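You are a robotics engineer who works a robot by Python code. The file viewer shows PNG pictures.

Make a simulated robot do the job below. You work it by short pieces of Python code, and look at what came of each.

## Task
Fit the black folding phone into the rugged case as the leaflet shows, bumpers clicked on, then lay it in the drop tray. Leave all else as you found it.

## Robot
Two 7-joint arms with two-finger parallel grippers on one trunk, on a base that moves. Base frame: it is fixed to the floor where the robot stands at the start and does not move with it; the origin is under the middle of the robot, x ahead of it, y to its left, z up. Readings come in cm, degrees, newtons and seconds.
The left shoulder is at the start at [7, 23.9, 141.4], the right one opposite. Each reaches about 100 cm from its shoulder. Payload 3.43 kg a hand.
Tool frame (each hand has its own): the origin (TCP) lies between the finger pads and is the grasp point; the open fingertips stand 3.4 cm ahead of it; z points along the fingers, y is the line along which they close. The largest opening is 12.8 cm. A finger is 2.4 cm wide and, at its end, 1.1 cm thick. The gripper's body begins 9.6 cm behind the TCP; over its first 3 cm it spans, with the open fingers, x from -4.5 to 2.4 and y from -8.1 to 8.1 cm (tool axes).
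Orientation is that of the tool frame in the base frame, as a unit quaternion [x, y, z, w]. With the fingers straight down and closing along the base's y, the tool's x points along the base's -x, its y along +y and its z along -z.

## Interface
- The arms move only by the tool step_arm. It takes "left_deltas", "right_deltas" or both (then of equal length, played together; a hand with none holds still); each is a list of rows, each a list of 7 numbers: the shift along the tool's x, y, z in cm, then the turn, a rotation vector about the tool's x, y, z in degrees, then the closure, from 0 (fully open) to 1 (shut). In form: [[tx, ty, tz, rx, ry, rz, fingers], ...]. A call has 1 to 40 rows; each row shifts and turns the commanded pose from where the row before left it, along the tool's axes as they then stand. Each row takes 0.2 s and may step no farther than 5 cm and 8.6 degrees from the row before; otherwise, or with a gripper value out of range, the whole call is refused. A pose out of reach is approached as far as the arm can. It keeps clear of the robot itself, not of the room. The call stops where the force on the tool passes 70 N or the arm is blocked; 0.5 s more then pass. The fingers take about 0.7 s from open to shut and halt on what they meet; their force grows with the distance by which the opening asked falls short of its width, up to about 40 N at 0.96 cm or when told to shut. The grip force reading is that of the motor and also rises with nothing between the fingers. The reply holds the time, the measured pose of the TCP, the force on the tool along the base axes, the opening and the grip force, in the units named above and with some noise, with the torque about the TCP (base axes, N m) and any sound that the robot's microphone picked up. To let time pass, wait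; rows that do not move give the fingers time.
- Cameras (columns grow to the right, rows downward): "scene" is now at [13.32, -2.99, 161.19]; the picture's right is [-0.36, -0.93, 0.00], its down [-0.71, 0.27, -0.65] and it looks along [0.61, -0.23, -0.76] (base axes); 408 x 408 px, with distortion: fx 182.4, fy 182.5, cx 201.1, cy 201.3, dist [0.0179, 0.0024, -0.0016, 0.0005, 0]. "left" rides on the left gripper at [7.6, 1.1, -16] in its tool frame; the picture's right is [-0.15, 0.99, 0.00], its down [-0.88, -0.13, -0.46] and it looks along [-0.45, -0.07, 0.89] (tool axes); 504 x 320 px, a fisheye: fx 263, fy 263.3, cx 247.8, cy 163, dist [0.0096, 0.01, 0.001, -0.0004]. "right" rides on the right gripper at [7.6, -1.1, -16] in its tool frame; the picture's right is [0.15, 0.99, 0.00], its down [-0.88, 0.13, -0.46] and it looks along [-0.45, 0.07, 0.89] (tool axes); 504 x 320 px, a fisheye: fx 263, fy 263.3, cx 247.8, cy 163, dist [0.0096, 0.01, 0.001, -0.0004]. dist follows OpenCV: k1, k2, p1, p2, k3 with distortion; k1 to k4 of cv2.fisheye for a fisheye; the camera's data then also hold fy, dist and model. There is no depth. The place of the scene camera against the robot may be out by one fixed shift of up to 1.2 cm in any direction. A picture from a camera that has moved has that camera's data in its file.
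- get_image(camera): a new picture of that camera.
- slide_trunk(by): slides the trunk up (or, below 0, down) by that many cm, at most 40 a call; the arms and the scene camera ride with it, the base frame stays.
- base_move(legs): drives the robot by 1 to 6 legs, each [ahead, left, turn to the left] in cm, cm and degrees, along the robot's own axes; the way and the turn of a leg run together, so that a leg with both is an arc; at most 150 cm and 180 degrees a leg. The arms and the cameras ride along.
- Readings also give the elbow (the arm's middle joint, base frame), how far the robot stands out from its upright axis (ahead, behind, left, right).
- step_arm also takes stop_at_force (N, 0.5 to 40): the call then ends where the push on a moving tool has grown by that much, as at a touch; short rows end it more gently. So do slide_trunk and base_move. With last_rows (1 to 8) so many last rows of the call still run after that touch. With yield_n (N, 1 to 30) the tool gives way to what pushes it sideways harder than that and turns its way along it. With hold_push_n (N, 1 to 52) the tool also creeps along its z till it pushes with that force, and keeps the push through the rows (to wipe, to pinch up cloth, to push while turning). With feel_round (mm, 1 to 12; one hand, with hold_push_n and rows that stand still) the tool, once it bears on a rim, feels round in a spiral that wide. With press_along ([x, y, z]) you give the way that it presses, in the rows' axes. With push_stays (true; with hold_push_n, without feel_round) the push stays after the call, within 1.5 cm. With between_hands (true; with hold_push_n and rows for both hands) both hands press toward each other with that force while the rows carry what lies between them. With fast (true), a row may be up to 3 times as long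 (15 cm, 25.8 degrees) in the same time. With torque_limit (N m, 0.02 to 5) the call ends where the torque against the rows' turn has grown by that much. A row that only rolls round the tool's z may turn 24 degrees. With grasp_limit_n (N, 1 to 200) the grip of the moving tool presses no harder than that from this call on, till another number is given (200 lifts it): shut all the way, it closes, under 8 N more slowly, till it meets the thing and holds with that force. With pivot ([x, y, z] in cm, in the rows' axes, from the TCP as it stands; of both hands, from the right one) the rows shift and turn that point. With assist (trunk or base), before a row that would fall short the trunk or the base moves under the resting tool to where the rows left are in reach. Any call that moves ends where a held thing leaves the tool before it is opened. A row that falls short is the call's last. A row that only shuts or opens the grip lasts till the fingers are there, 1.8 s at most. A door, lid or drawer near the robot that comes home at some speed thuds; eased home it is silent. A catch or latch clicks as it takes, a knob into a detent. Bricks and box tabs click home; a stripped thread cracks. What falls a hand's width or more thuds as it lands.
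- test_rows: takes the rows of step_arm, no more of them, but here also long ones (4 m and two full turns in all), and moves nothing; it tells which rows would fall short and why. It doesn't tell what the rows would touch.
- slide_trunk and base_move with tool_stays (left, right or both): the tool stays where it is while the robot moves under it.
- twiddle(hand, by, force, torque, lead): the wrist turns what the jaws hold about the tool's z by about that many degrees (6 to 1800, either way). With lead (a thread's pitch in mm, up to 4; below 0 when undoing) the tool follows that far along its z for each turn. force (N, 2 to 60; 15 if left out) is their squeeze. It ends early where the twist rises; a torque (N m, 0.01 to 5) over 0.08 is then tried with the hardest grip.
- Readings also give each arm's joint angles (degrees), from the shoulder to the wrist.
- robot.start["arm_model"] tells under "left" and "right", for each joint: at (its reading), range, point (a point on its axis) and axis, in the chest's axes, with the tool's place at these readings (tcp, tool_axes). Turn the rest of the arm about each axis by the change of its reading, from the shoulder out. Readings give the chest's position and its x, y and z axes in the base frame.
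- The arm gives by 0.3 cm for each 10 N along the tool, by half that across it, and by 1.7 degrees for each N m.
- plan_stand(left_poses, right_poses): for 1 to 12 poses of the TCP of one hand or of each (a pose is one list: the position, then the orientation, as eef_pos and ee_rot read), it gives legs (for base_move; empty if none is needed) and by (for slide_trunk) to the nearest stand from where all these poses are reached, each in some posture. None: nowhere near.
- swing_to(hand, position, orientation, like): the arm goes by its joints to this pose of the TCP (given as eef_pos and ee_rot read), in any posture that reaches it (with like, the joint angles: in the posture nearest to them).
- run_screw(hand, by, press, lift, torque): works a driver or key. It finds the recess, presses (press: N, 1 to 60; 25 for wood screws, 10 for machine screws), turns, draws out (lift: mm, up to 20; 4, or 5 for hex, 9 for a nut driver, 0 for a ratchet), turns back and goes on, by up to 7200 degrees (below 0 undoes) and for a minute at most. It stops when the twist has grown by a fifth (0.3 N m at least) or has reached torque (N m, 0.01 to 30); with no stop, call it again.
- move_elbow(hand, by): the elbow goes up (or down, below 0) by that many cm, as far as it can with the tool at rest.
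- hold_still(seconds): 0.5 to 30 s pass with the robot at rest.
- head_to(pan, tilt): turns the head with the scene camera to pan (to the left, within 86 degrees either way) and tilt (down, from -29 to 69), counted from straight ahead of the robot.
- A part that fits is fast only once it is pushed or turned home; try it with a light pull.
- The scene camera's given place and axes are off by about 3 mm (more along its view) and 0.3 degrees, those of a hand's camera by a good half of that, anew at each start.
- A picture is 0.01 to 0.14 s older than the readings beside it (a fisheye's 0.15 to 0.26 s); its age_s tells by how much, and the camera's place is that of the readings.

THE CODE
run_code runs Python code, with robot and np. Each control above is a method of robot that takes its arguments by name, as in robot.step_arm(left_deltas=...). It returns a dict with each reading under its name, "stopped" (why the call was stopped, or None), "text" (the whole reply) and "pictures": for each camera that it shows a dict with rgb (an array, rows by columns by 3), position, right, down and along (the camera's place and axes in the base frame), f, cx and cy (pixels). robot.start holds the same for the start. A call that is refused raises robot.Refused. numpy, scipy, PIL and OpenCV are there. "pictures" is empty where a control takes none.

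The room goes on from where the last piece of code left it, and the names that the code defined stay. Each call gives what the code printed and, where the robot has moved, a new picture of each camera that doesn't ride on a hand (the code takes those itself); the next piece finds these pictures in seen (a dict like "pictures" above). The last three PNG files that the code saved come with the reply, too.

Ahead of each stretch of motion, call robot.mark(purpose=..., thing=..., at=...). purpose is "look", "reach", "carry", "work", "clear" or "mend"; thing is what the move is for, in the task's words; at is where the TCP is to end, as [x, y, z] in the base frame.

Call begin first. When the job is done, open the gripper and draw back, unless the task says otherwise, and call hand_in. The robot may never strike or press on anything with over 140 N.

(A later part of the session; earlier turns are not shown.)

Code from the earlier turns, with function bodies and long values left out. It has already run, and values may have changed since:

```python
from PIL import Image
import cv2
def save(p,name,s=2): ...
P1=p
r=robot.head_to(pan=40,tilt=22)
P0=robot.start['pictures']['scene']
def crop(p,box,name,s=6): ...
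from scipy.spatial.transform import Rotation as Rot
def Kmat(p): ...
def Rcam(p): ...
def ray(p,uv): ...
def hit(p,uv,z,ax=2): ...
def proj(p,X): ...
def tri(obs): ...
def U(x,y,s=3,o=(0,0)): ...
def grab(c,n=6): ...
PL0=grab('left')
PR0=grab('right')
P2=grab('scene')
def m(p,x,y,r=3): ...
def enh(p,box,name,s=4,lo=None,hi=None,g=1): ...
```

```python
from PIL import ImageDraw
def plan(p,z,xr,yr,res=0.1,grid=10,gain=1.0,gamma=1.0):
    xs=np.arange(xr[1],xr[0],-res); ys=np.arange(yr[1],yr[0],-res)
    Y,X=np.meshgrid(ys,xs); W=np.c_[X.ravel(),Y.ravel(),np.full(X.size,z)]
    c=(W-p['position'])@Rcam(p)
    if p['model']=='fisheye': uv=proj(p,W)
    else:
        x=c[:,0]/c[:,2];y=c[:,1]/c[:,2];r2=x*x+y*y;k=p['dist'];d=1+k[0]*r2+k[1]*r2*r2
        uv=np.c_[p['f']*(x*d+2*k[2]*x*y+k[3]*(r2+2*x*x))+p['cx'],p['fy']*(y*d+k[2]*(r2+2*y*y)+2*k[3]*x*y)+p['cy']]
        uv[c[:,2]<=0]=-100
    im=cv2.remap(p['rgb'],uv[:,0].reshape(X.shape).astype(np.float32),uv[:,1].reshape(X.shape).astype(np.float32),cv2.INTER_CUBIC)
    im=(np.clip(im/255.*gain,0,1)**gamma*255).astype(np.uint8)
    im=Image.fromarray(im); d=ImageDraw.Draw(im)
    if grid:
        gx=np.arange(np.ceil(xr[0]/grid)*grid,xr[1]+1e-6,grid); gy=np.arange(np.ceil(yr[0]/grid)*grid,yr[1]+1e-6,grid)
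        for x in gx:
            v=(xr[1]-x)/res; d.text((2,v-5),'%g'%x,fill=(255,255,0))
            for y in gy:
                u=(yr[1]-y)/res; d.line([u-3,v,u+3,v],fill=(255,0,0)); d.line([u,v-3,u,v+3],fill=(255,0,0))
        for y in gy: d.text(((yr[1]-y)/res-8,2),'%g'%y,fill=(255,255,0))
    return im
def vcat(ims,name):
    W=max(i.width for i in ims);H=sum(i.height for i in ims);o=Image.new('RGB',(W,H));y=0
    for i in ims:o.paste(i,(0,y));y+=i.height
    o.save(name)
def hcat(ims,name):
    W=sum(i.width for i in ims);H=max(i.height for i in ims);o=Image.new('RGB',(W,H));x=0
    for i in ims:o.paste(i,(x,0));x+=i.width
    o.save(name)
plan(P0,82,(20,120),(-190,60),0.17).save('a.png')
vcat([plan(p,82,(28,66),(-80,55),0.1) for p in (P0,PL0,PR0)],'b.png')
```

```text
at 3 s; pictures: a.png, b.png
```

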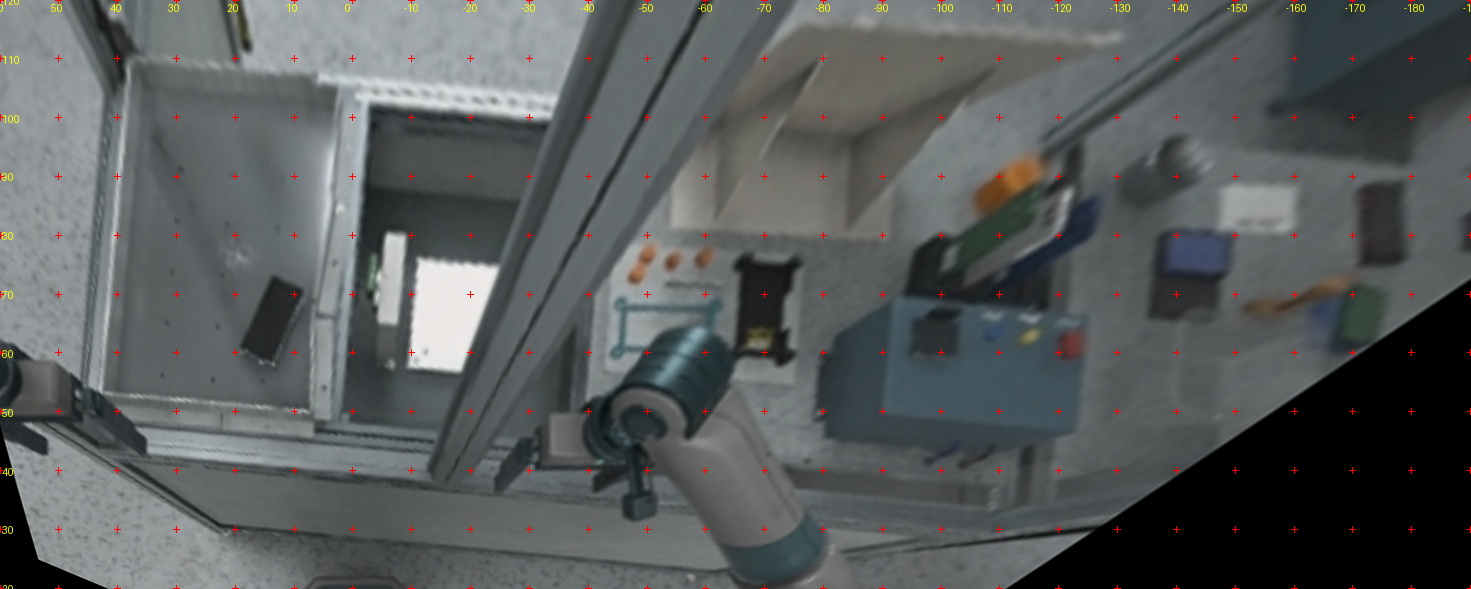

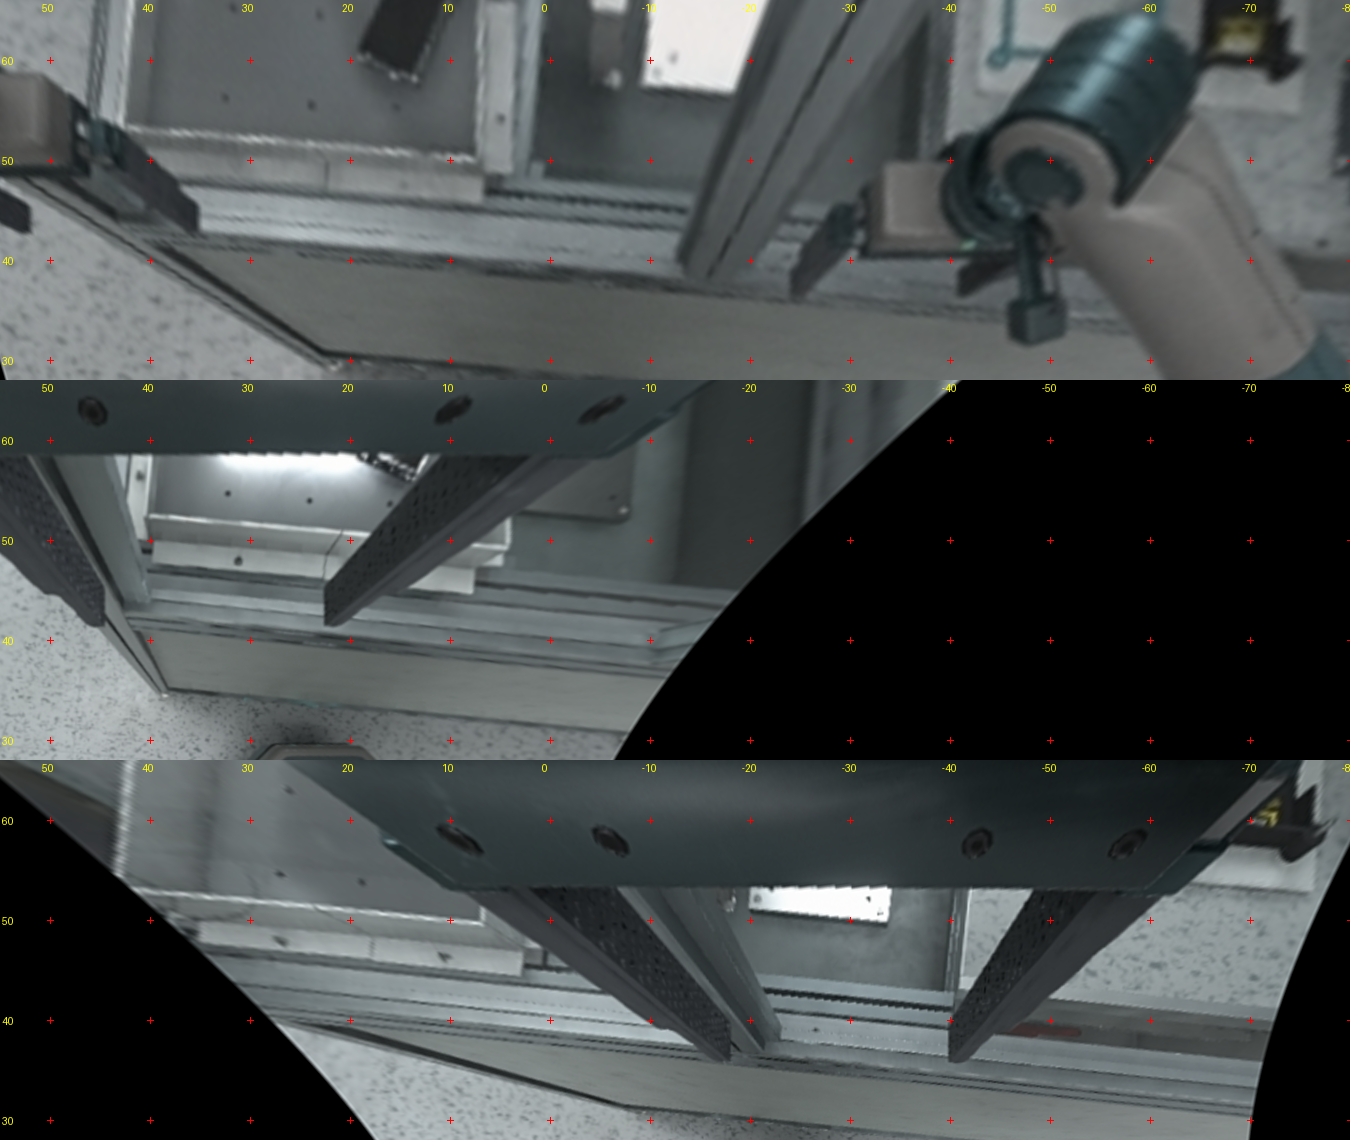

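```python
S=dict(r)
def upd(r):
    global S
    S={**S,**{k:v for k,v in r.items() if k!='pictures'}}
    return r
def pose(h): return np.array(S[h+'_eef_pos'],float),Rot.from_quat(S[h+'_ee_rot'])
RD=Rot.from_quat([0,1,0,0])
def down(yaw=0,pitch=0,roll=0):
    # yaw about base z; pitch>0 tips the fingers ahead (along yaw); roll about that heading
    return Rot.from_euler('z',yaw,degrees=True)*Rot.from_euler('x',roll,degrees=True)*Rot.from_euler('y',-pitch,degrees=True)*RD
G={'left':0.0,'right':0.0}
def cl(gap): return float(np.clip(1-gap/12.8,0,1))
def mkrows(p0,R0,g0,wps,step=4.0,ang=7.5,ns=None):
    rows=[];p=np.array(p0,float);R=R0;g=g0
    for j,(p1,R1,g1) in enumerate(wps):
        p1=p.copy() if p1 is None else np.array(p1,float);R1=R if R1 is None else R1;g1=g if g1 is None else g1
        rv=(R.inv()*R1).as_rotvec()
        n=max(1,int(np.ceil(np.linalg.norm(p1-p)/step-1e-9)),int(np.ceil(np.degrees(np.linalg.norm(rv))/ang-1e-9)))
        if ns is not None and ns[j]: n=ns[j]
        Rs=R;ps=p.copy();gs=g
        for i in range(1,n+1):
            pn=ps+(p1-ps)*i/n;Rn=Rs*Rot.from_rotvec(rv*i/n)
            rows.append([*map(float,R.inv().apply(pn-p)),*map(float,np.degrees((R.inv()*Rn).as_rotvec())),float(gs+(g1-gs)*i/n)])
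            p=pn;R=Rn
        g=g1
    return rows
def rows_for(h,wps,**k):
    p,R=pose(h); return mkrows(p,R,G[h],wps,**k)
def rep(r,hs=('left','right')):
    print('t',r.get('clock'),'stopped:',r['stopped'])
    for h in hs:
        R=Rot.from_quat(r[h+'_ee_rot']); e=(R*RD.inv()).as_euler('ZXY',degrees=True)
        print(h,r[h+'_eef_pos'],'yaw,roll,pitch',np.array([e[0],e[1],-e[2]]),'F',r[h+'_ft_force'],'T',r[h+'_torque'],'gap',r[h+'_finger_gap'],r[h+'_grip_force'],'elbow',r[h+'_elbow'],'q',r[h+'_joint angles'])
    std=('clock','left_e','right_e','left_f','right_f','left_t','right_t','left_g','right_g','left_j','right_j','trunk t','robot x','stands o','chest','head p')
    for l in r['text'].split('\n'):
        if not l.startswith(std): print('  >>',l)
def go(h,wps,step=4.0,ang=7.5,ns=None,extra=0,**k):
    rows=rows_for(h,wps,step=step,ang=ang,ns=ns)
    rows+= [[0,0,0,0,0,0,rows[-1][6]]]*extra
    for i in range(0,len(rows),40):
        r=upd(robot.step_arm(**{h+'_deltas':rows[i:i+40]},**k)); G[h]=rows[i:i+40][-1][6]
        if r['stopped']: break
    rep(r,(h,)); return r
def test(h,wps,**k):
    r=robot.test_rows(**{h+'_deltas':rows_for(h,wps,**k)}); print(r['text']); return r
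t=test('left',[([42,22,98],down(-6),None),([64,14,94],down(-21),None),([65,14,83],None,None)])
print(t.keys())
AM=robot.start['arm_model']
def fk(h,q):
    m=AM[h];R=np.eye(3);t=np.zeros(3);pts=[]
    for i in range(7):
        a=np.array(m['axis'][i],float);a/=np.linalg.norm(a);c=np.array(m['point'][i],float)
        pts.append(R@c+t)
        Ri=Rot.from_rotvec(a*np.radians(q[i]-m['at'][i])).as_matrix()
        t=R@(c-Ri@c)+t;R=R@Ri
    return R@np.array(m['tcp'])+t,R@np.array(m['tool_axes']).T,np.array(pts)
print(fk('left',S['left_joint angles']))
print(robot.plan_stand(left_poses=[[65,14,83,*down(-21).as_quat()]])['text'])
```

```text
every row is in reach
dict_keys(['stopped', 'text', 'every row is in reach', 'pictures'])
(array([ 37.94,  34.57, -42.8 ]), array([[-1., -0.,  0.],
       [-0.,  1., -0.],
       [-0., -0., -1.]]), array([[  6.7 ,  16.28,   0.05],
       [  6.7 ,  23.9 ,   0.06],
       [  9.1 ,  35.52,  -4.88],
       [ 17.58,  61.57, -17.51],
       [ 25.69,  53.94, -19.2 ],
       [ 37.9 ,  34.59, -19.2 ],
       [ 37.91,  34.58, -24.7 ]]))
legs: []
by: -20.0
at 3 s; pictures: scene
```

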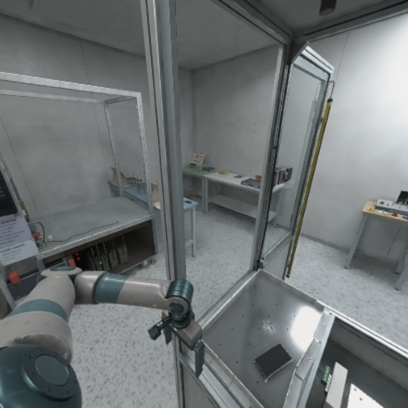

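```python
robot.mark(purpose="reach", thing="black folding phone", at=[65,14,83])
r=go('left',[([37.6,27,98],down(-6),None),([41,23,97.5],down(-7),None),([46,20,97],down(-10),None)],stop_at_force=4)
PL1=grab('left');save(PL1,'l.png',2)
```

```text
t 8.6 stopped: stopped in row 4 (left hand): the force on the tool changed by as much as was asked; the commanded pose now lies on the row's line, as far along as the tool got
left [39.99, 24.6, 97.42] yaw,roll,pitch [-6.19 -0.2   0.47] F [-1.0, -0.7, -0.5] T [-0.01, 0.02, -0.03] gap 12.81 0.0 elbow [24.43, 54.86, 117.01] q [31.8, 49.3, -56.2, 131.7, -126.2, 100.5, -118.5]
  >> left joints allow a turn about the tool's z of: [60.0, -300.0]
  >> stopped in row 4 (left hand): the force on the tool changed by as much as was asked; the commanded pose now lies on the row's line, as far along as the tool got
at 9 s; pictures: scene, l.png
```

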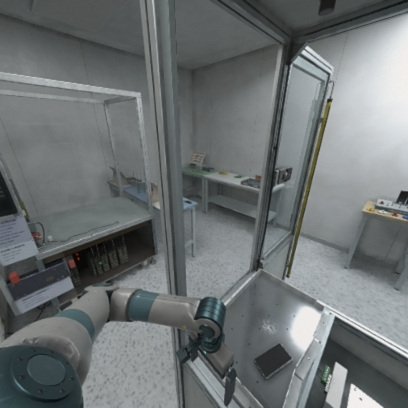

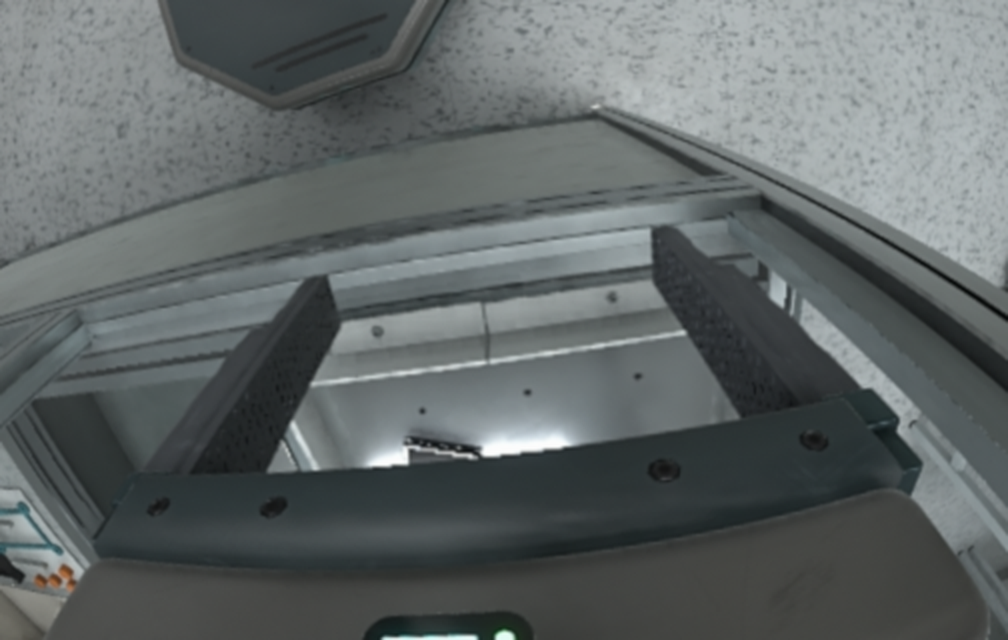

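```python
robot.mark(purpose="look", thing="way round to the open side", at=[40,24.6,97.4])
r=upd(robot.head_to(pan=80,tilt=30))
P3=grab('scene');save(P3,'s1.png',3)
plan(P3,0,(-150,350),(-50,400),0.45,grid=50).save('a.png')
plan(P2,0,(0,400),(-120,300),0.4,grid=50).save('b.png')
```

```text
at 10 s; pictures: scene, s1.png, a.png, b.png
```

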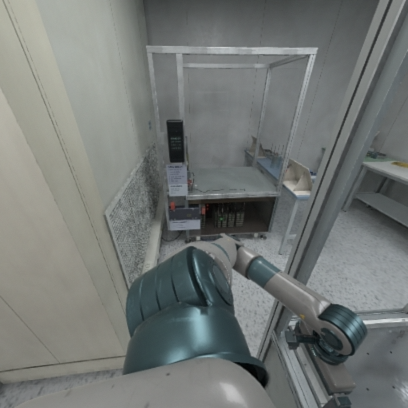

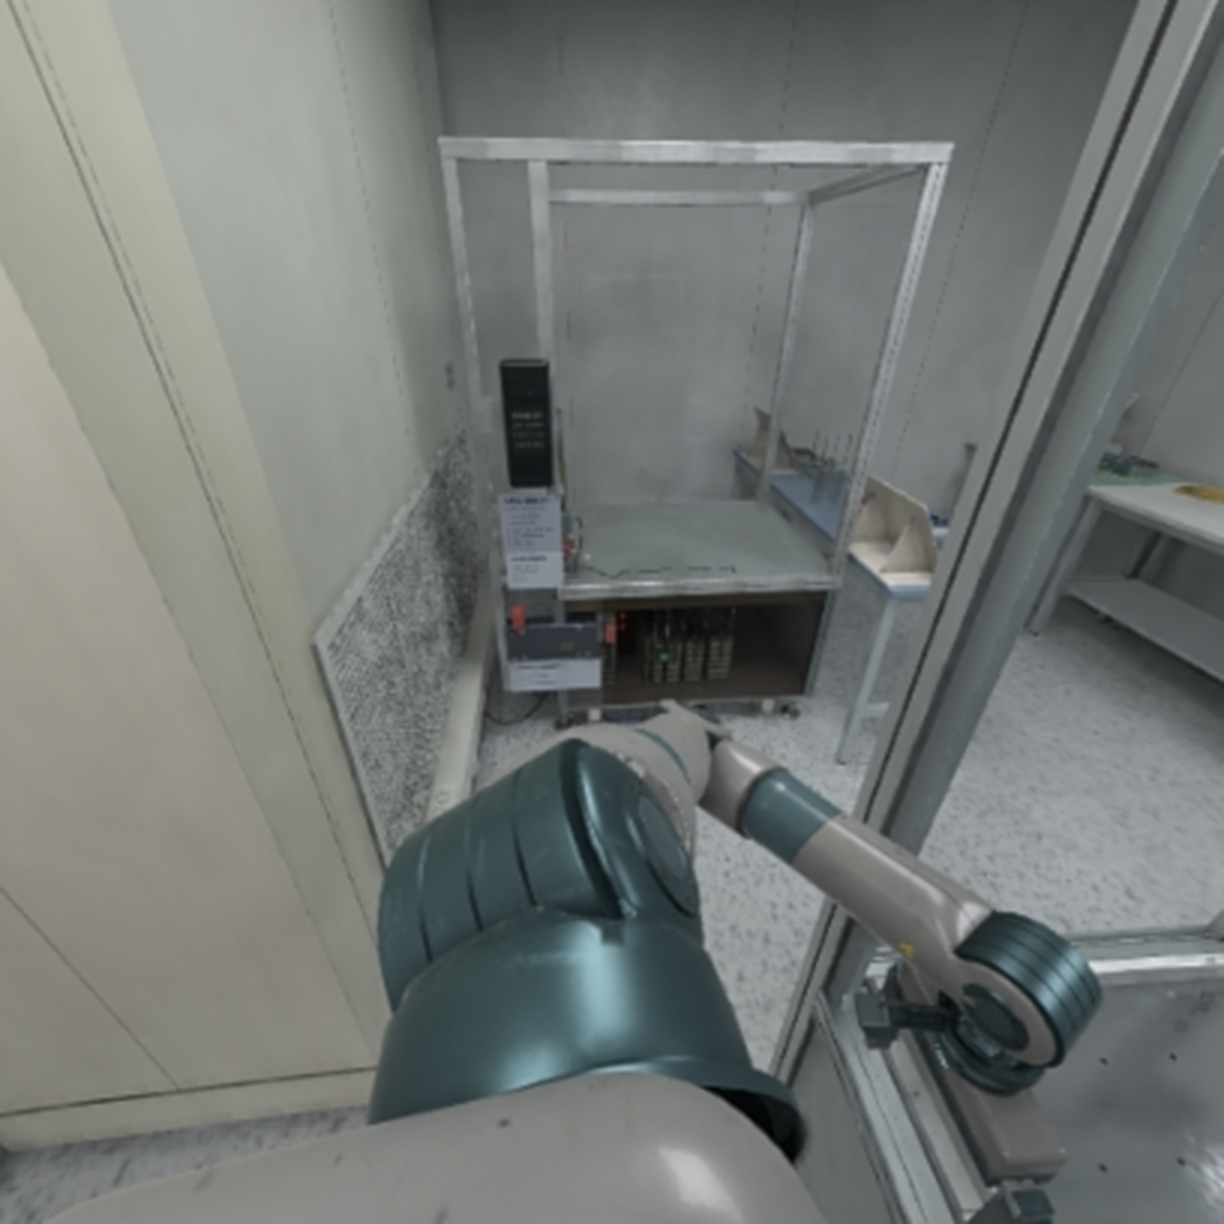

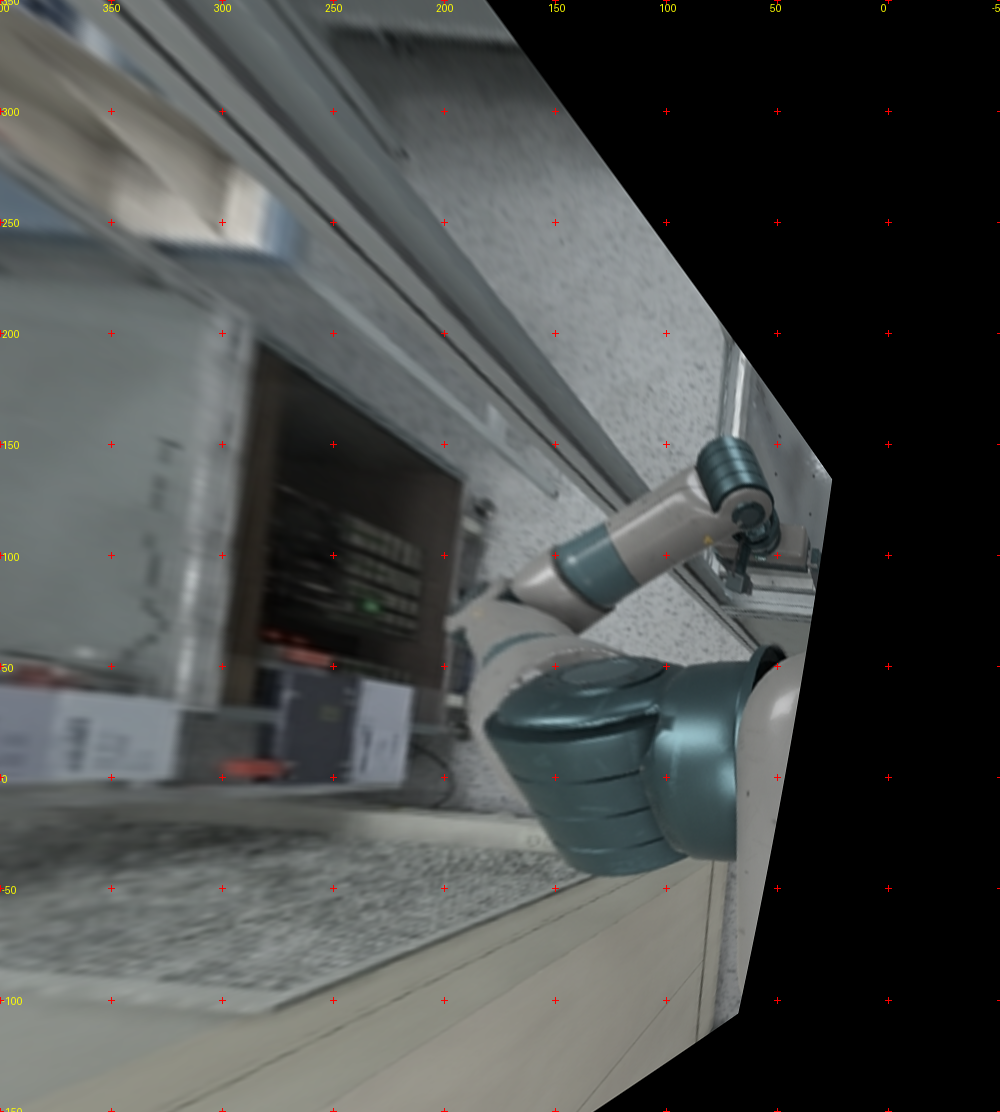

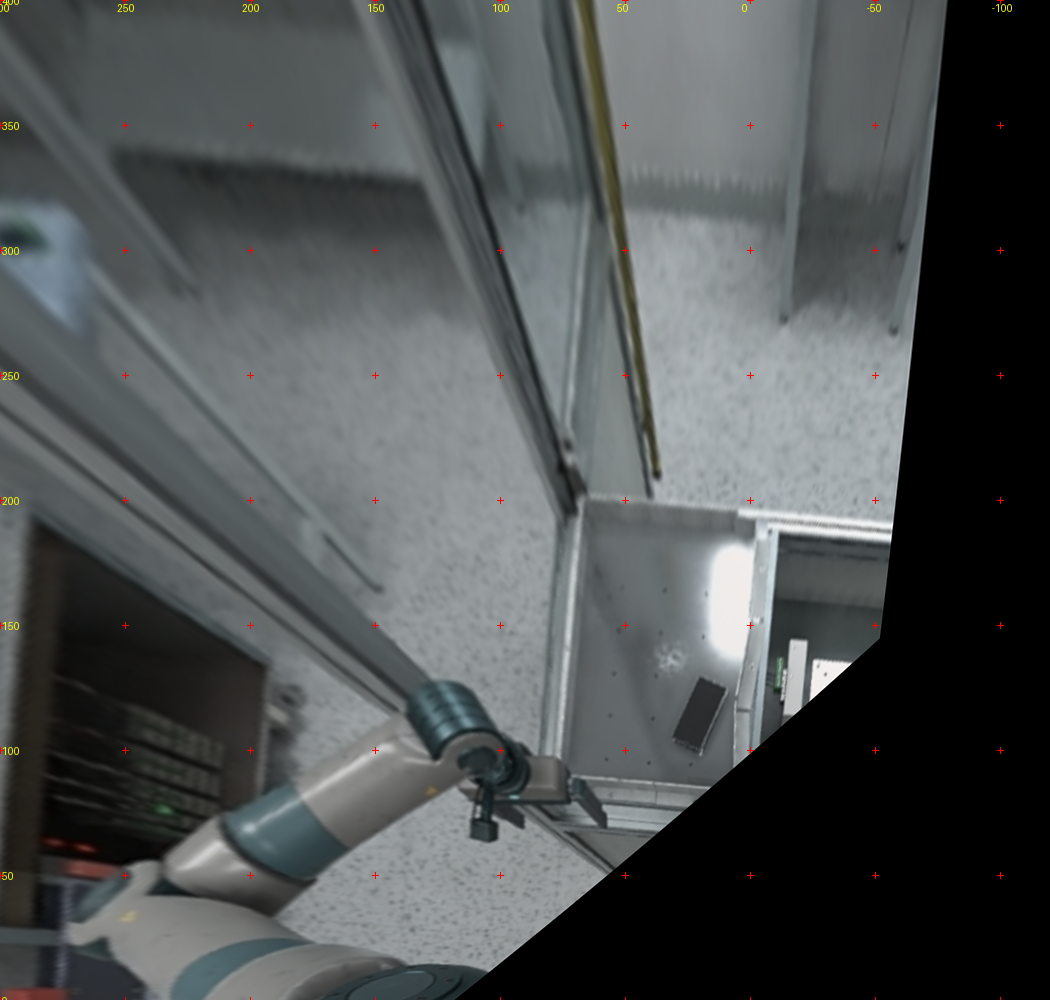

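```python
r=upd(robot.head_to(pan=-86,tilt=28))
P4=grab('scene');save(P4,'s1.png',3)
plan(P4,0,(-250,350),(-500,0),0.55,grid=50).save('a.png')
plan(P1,0,(-50,400),(-450,100),0.5,grid=50).save('b.png')
```

```text
at 13 s; pictures: scene, s1.png, a.png, b.png
```

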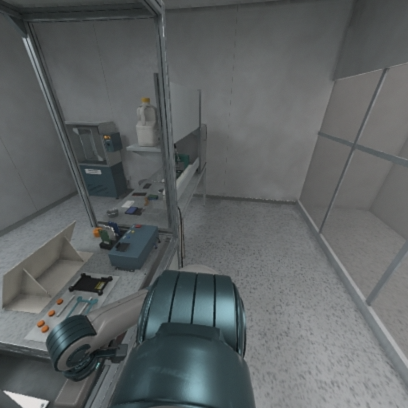

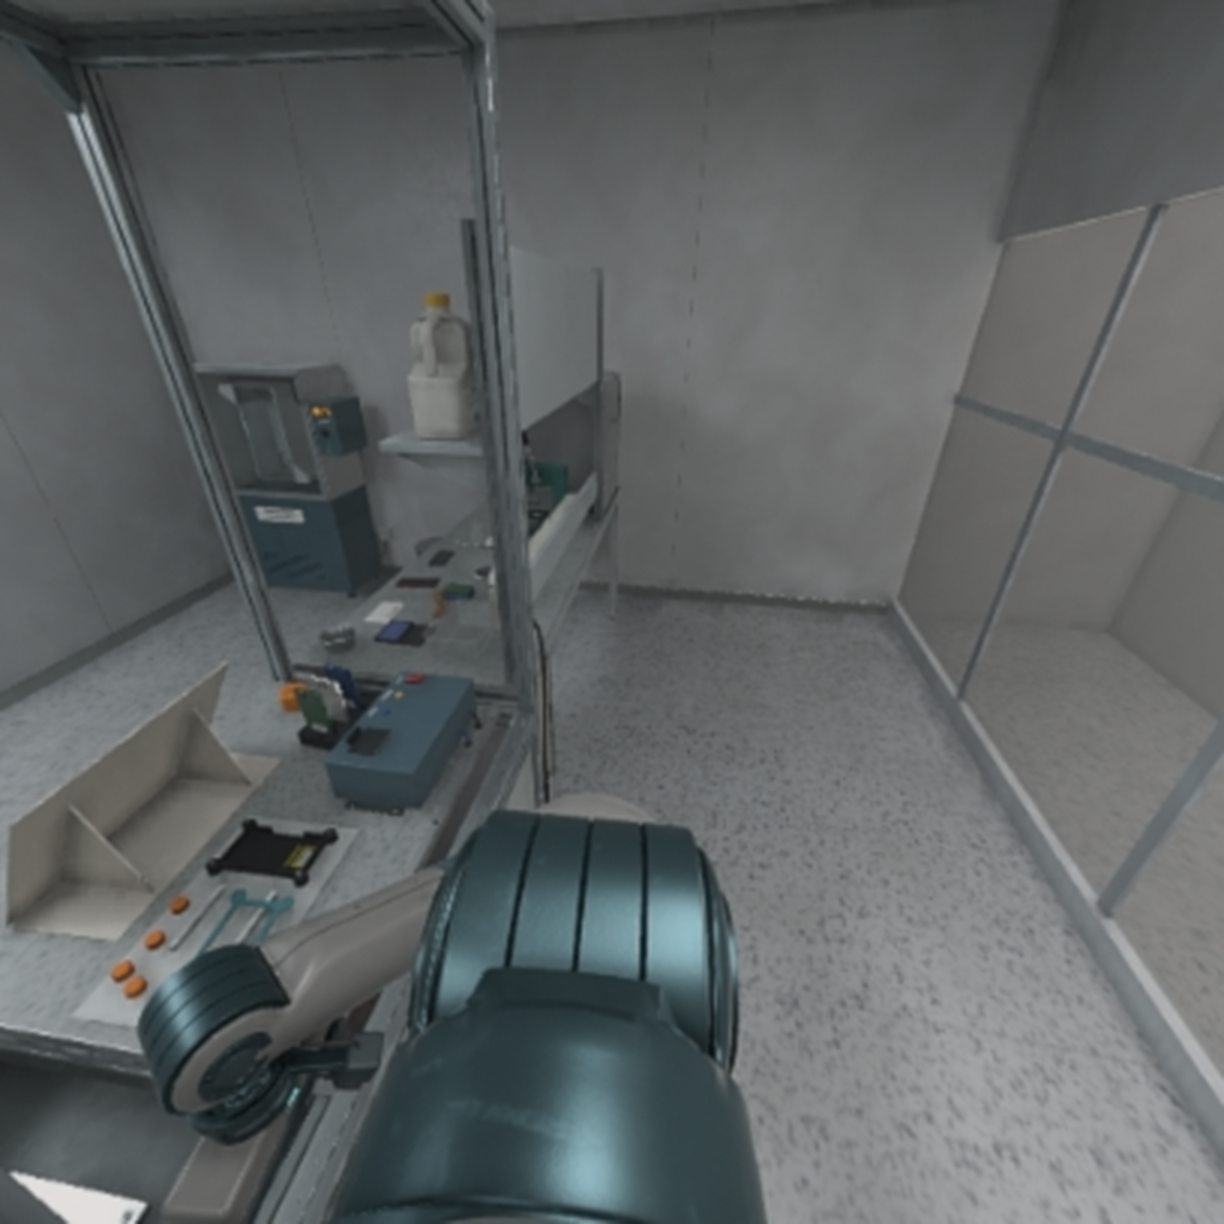

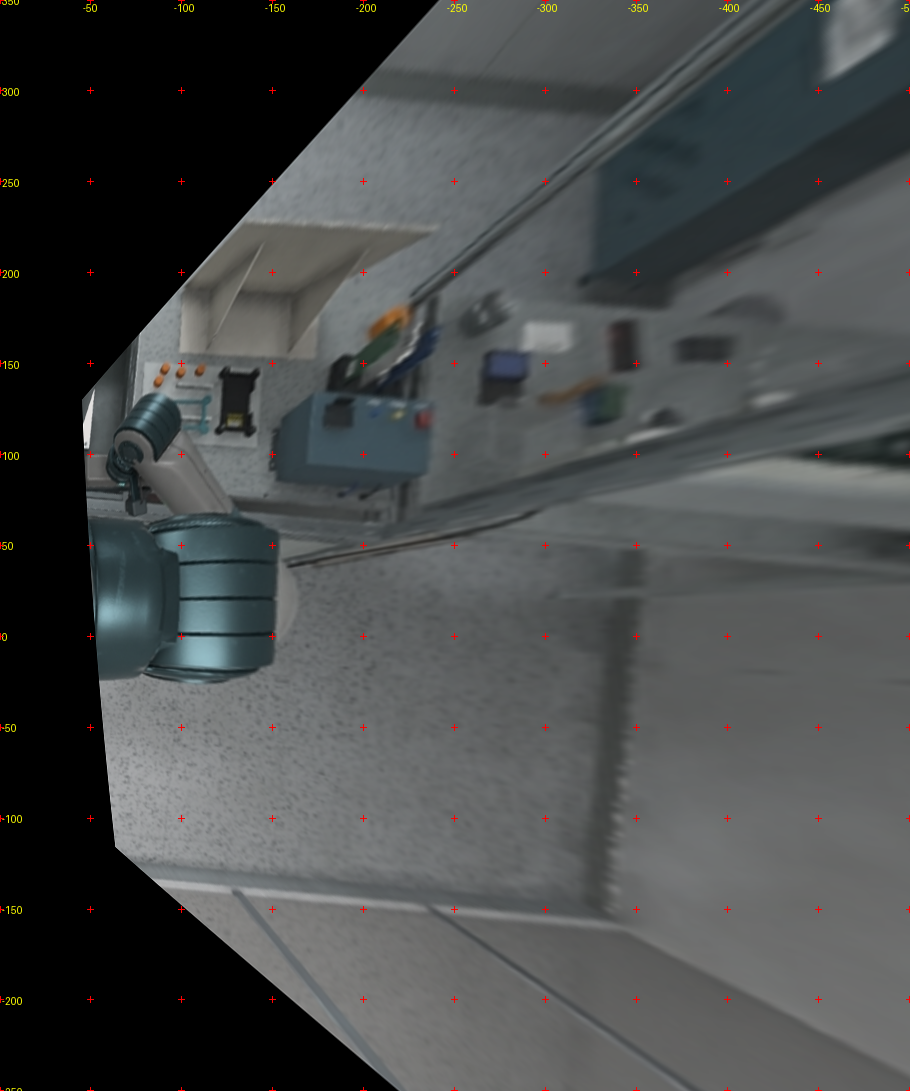

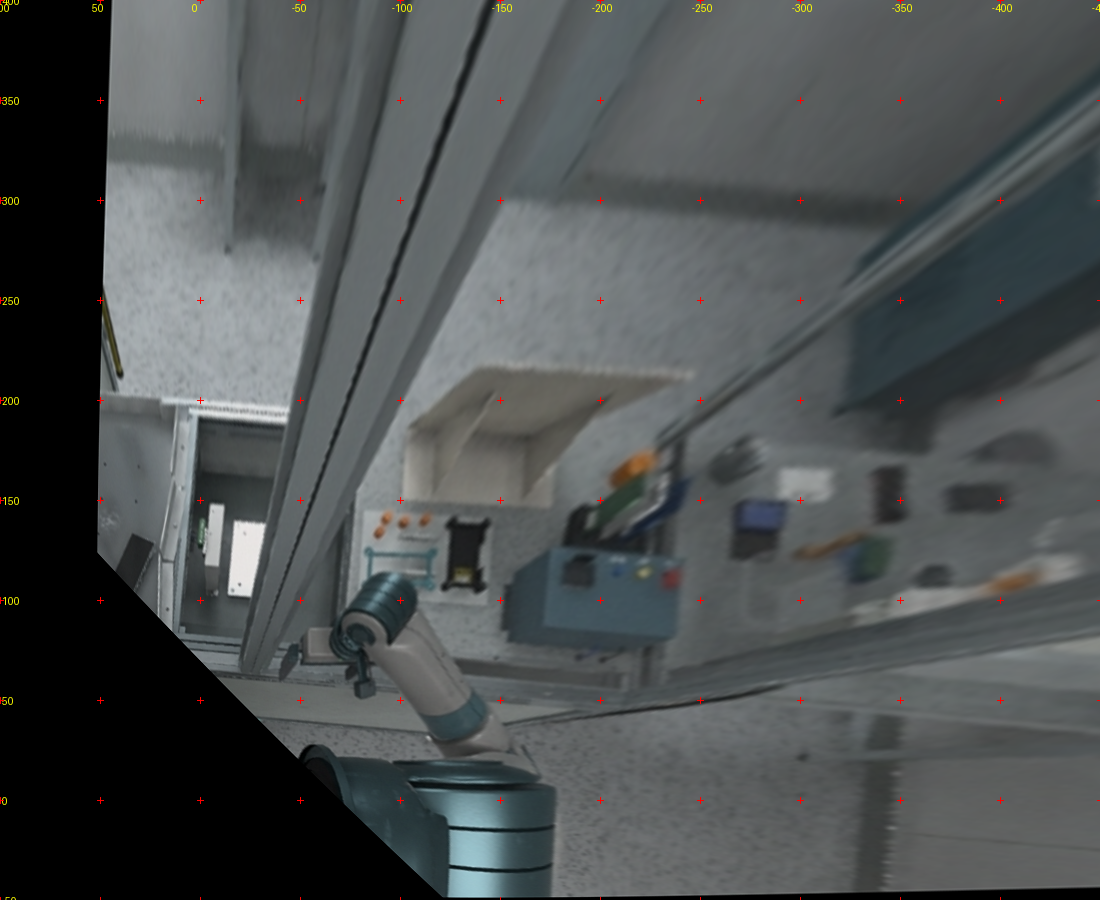

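```python
robot.mark(purpose="look", thing="clear pane of the enclosure", at=[41,24.5,97.4])
r=go('left',[([42,24.4,97.4],None,None)],step=0.1,stop_at_force=4)
```

```text
t 14.3 stopped: stopped in row 4 (left hand): the force on the tool changed by as much as was asked; the commanded pose now lies on the row's line, as far along as the tool got
left [39.96, 24.6, 97.81] yaw,roll,pitch [-6.07 -0.21  0.36] F [0.2, 1.4, -0.4] T [-0.03, -0.04, 0.05] gap 12.81 0.1 elbow [24.43, 54.86, 117.01] q [31.8, 49.3, -56.2, 131.7, -126.2, 100.5, -118.4]
  >> left joints allow a turn about the tool's z of: [60.0, -300.0]
  >> stopped in row 4 (left hand): the force on the tool changed by as much as was asked; the commanded pose now lies on the row's line, as far along as the tool got
at 14 s; pictures: scene
```

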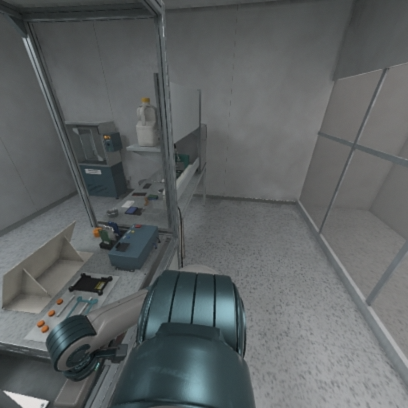

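```python
print(P3['position'])
def bearing(p,uv):
    d=ray(p,uv); return np.degrees(np.arctan2(d[1],d[0]))
for n,pts in dict(corner=[(105,0),(160,170),(235,410),(312,625)],seam=[(12,0),(170,385),(300,690),(380,860)],doorframe=[(0,265),(150,570),(270,830),(365,1060)],grille=[(316,640),(350,750),(385,850)],post=[(1137,0),(1040,290),(930,590),(860,810),(775,1060)]).items():
    print(n,[round(bearing(P3,U(*q)),2) for q in pts])
print('floor line',hit(P3,[U(5,1148),U(180,1128),U(366,1106)],0))
print('wall floor',hit(P3,[U(478,770),U(487,700)],0))
print('grille top',[ (hit(P3,U(316,640),z),hit(P3,U(468,432),z)) for z in (100,110,120)])
print('duct',[ (hit(P3,U(465,790),z),hit(P3,U(488,600),z),hit(P3,U(430,800),z)) for z in (20,30,40,50)])
crop(P3,(90,130,220,300),'a.png',7)
vcat([plan(p,z,(-10,50),(-50,50),0.15,grid=10) for p,z in ((PL0,20),(PR0,20),(P0,20))],'b.png')
plan(PL0,0,(-10,200),(0,220),0.25,grid=20).save('c.png')
print(S['stands out'])
```

```text
[  7.12   9.93 164.39]
corner [np.float64(112.08), np.float64(112.27), np.float64(112.66), np.float64(112.13)]
seam [np.float64(116.52), np.float64(116.33), np.float64(115.1), np.float64(112.83)]
doorframe [np.float64(122.54), np.float64(122.45), np.float64(122.52), np.float64(123.53)]
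grille [np.float64(112.2), np.float64(112.3), np.float64(111.89)]
post [np.float64(46.27), np.float64(45.79), np.float64(46.15), np.float64(45.78), np.float64(46.24)]
floor line [[-113.43   80.36    0.  ]
 [ -78.16   76.3     0.  ]
 [ -38.17   72.3     0.  ]]
wall floor [[-15.42 171.3    0.  ]
 [-12.33 213.95   0.  ]]
grille top [(array([-36.24, 116.17, 100.  ]), array([-11.97, 309.4 , 100.  ])), (array([-29.51,  99.67, 110.  ]), array([ -9.01, 262.89, 110.  ])), (array([-22.77,  83.17, 120.  ]), array([ -6.04, 216.39, 120.  ]))]
duct [(array([-16.72, 143.52,  20.  ]), array([-10.18, 273.18,  20.  ]), array([-27.76, 141.36,  20.  ])), (array([-15.07, 134.27,  30.  ]), array([ -8.98, 254.95,  30.  ]), array([-25.35, 132.25,  30.  ])), (array([-13.42, 125.02,  40.  ]), array([ -7.78, 236.72,  40.  ]), array([-22.93, 123.15,  40.  ])), (array([-11.77, 115.77,  50.  ]), array([ -6.59, 218.48,  50.  ]), array([-20.52, 114.05,  50.  ]))]
[44.9, 29.9, 62.9, 61.7]
at 14 s; pictures: a.png, b.png, c.png
```

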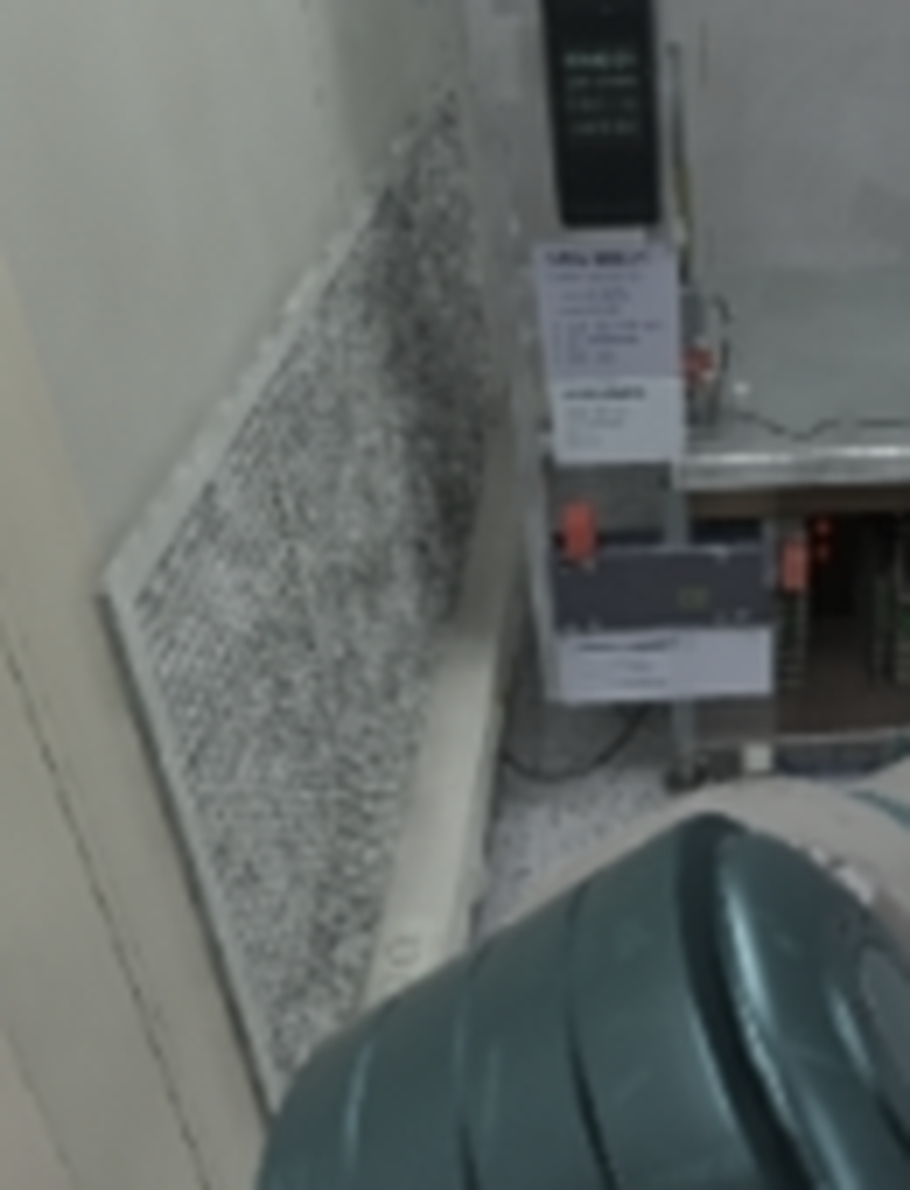

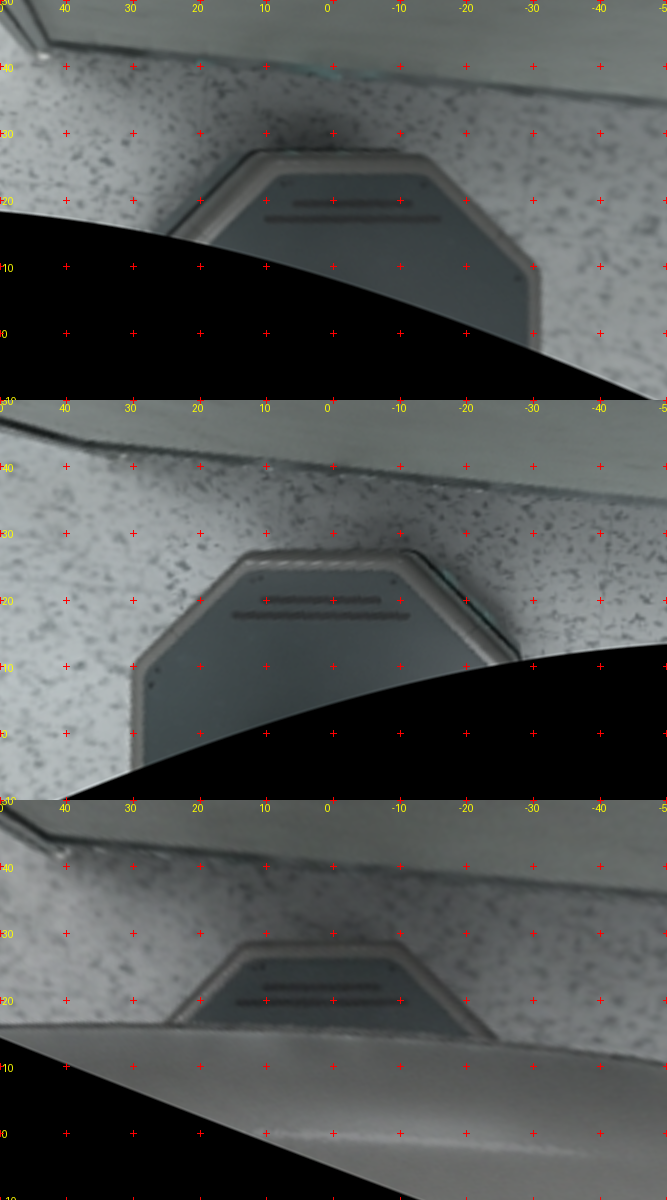

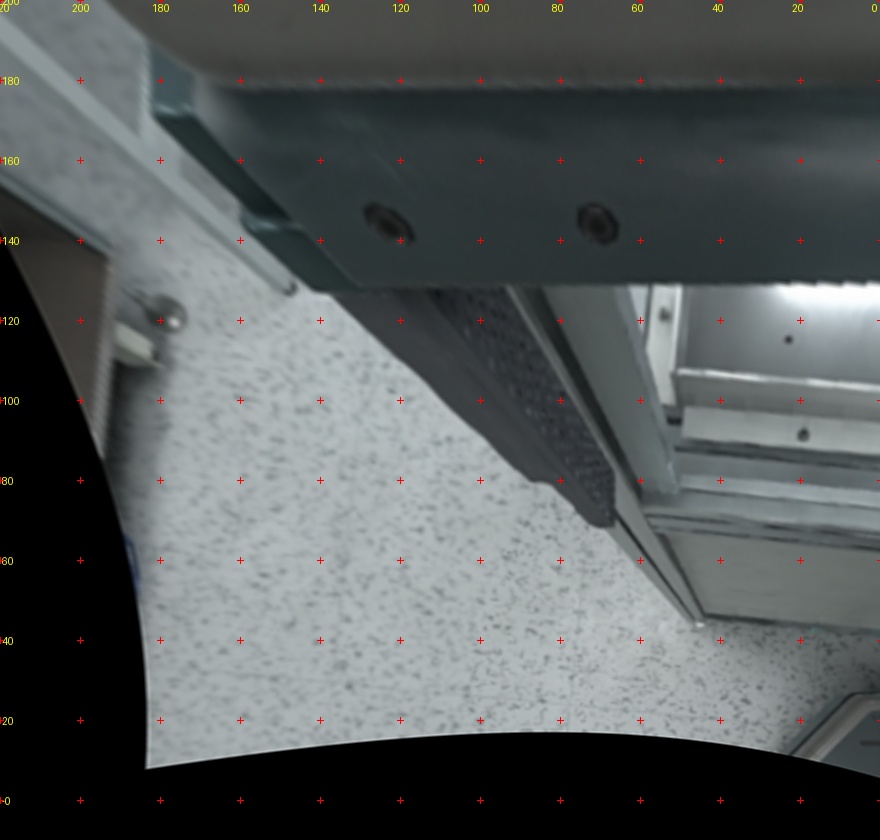

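```python
def go2(lw,rw,step=4.0,ang=7.5,**k):
    L=rows_for('left',lw,step=step,ang=ang);R=rows_for('right',rw,step=step,ang=ang)
    n=max(len(L),len(R))
    if len(lw)==1: L=rows_for('left',lw,ns=[n])
    if len(rw)==1: R=rows_for('right',rw,ns=[n])
    L+=[[0]*6+[L[-1][6]]]*(n-len(L));R+=[[0]*6+[R[-1][6]]]*(n-len(R))
    r=upd(robot.step_arm(left_deltas=L,right_deltas=R,**k));G['left']=L[-1][6];G['right']=R[-1][6];rep(r);return r
TH=np.radians(-5.7);RM=np.array([[np.cos(TH),-np.sin(TH)],[np.sin(TH),np.cos(TH)]])
def W(u,v): return RM@np.array([u,v],float)
def UV(x): return RM.T@np.array(x[:2],float)
def legs_to(wps):
    x,y,h=S['robot x, y, heading'];legs=[]
    for X,Y,H in wps:
        dh=(H-h+180)%360-180;a=np.radians(dh);hm=np.radians(h)+a/2
        d=np.array([[np.cos(hm),np.sin(hm)],[-np.sin(hm),np.cos(hm)]])@np.array([X-x,Y-y])
        if abs(a)>1e-6: d=d*(a/2)/np.sin(a/2)
        legs.append([float(d[0]),float(d[1]),float(dh)]);x,y,h=X,Y,h+dh
    return legs
def drive(wps,**k):
    legs=legs_to([(*W(u,v),hh-5.7) for u,v,hh in wps]);print('legs',np.array(legs))
    r=upd(robot.base_move(legs=legs,**k));rep(r,());b=r['robot x, y, heading'];print('base',b,'uv',UV(b),b[2]+5.7,r['stands out']);return r
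robot.mark(purpose="clear", thing="clear pane of the enclosure", at=[28,28,94])
r=go2([([28,28,94],down(0),None)],[([28,-30,93.5],down(0),None)])
print(r['stands out'])
robot.mark(purpose="reach", thing="open side of the enclosure with the leaflet", at=[110,-50,100])
upd(robot.head_to(pan=86,tilt=35))
r=drive([(0,25,0)])
P5=grab('scene');save(P5,'s1.png',3)
```

```text
t 16.7 stopped: None
left [27.81, 27.95, 94.1] yaw,roll,pitch [-0.46  0.23 -0.23] F [0.0, 0.6, -1.0] T [-0.01, 0.01, 0.02] gap 12.81 0.1 elbow [15.41, 59.13, 118.59] q [16.2, 59.4, -59.4, 143.0, -138.5, 93.0, -108.2]
right [27.92, -29.88, 93.54] yaw,roll,pitch [-0.11 -0.11 -0.11] F [-0.1, 0.4, -0.4] T [-0.03, 0.0, 0.0] gap 12.82 0.1 elbow [7.79, -57.22, 114.3] q [-4.2, 53.1, -32.9, 141.7, 39.7, -99.3, 57.3]
  >> left joints allow a turn about the tool's z of: [70.0, -310.0]
  >> right joints allow a turn about the tool's z of: [140.0, -250.0]
[33.3, 29.9, 67.2, 65.3]
legs [[ 1.17 25.09 -5.7 ]]
t 22.0 stopped: None
base [2.35, 25.21, -5.4] uv [-0.17 25.32] 0.2999999999999998 [33.3, 29.9, 67.3, 65.2]
at 22 s; pictures: scene, s1.png
```

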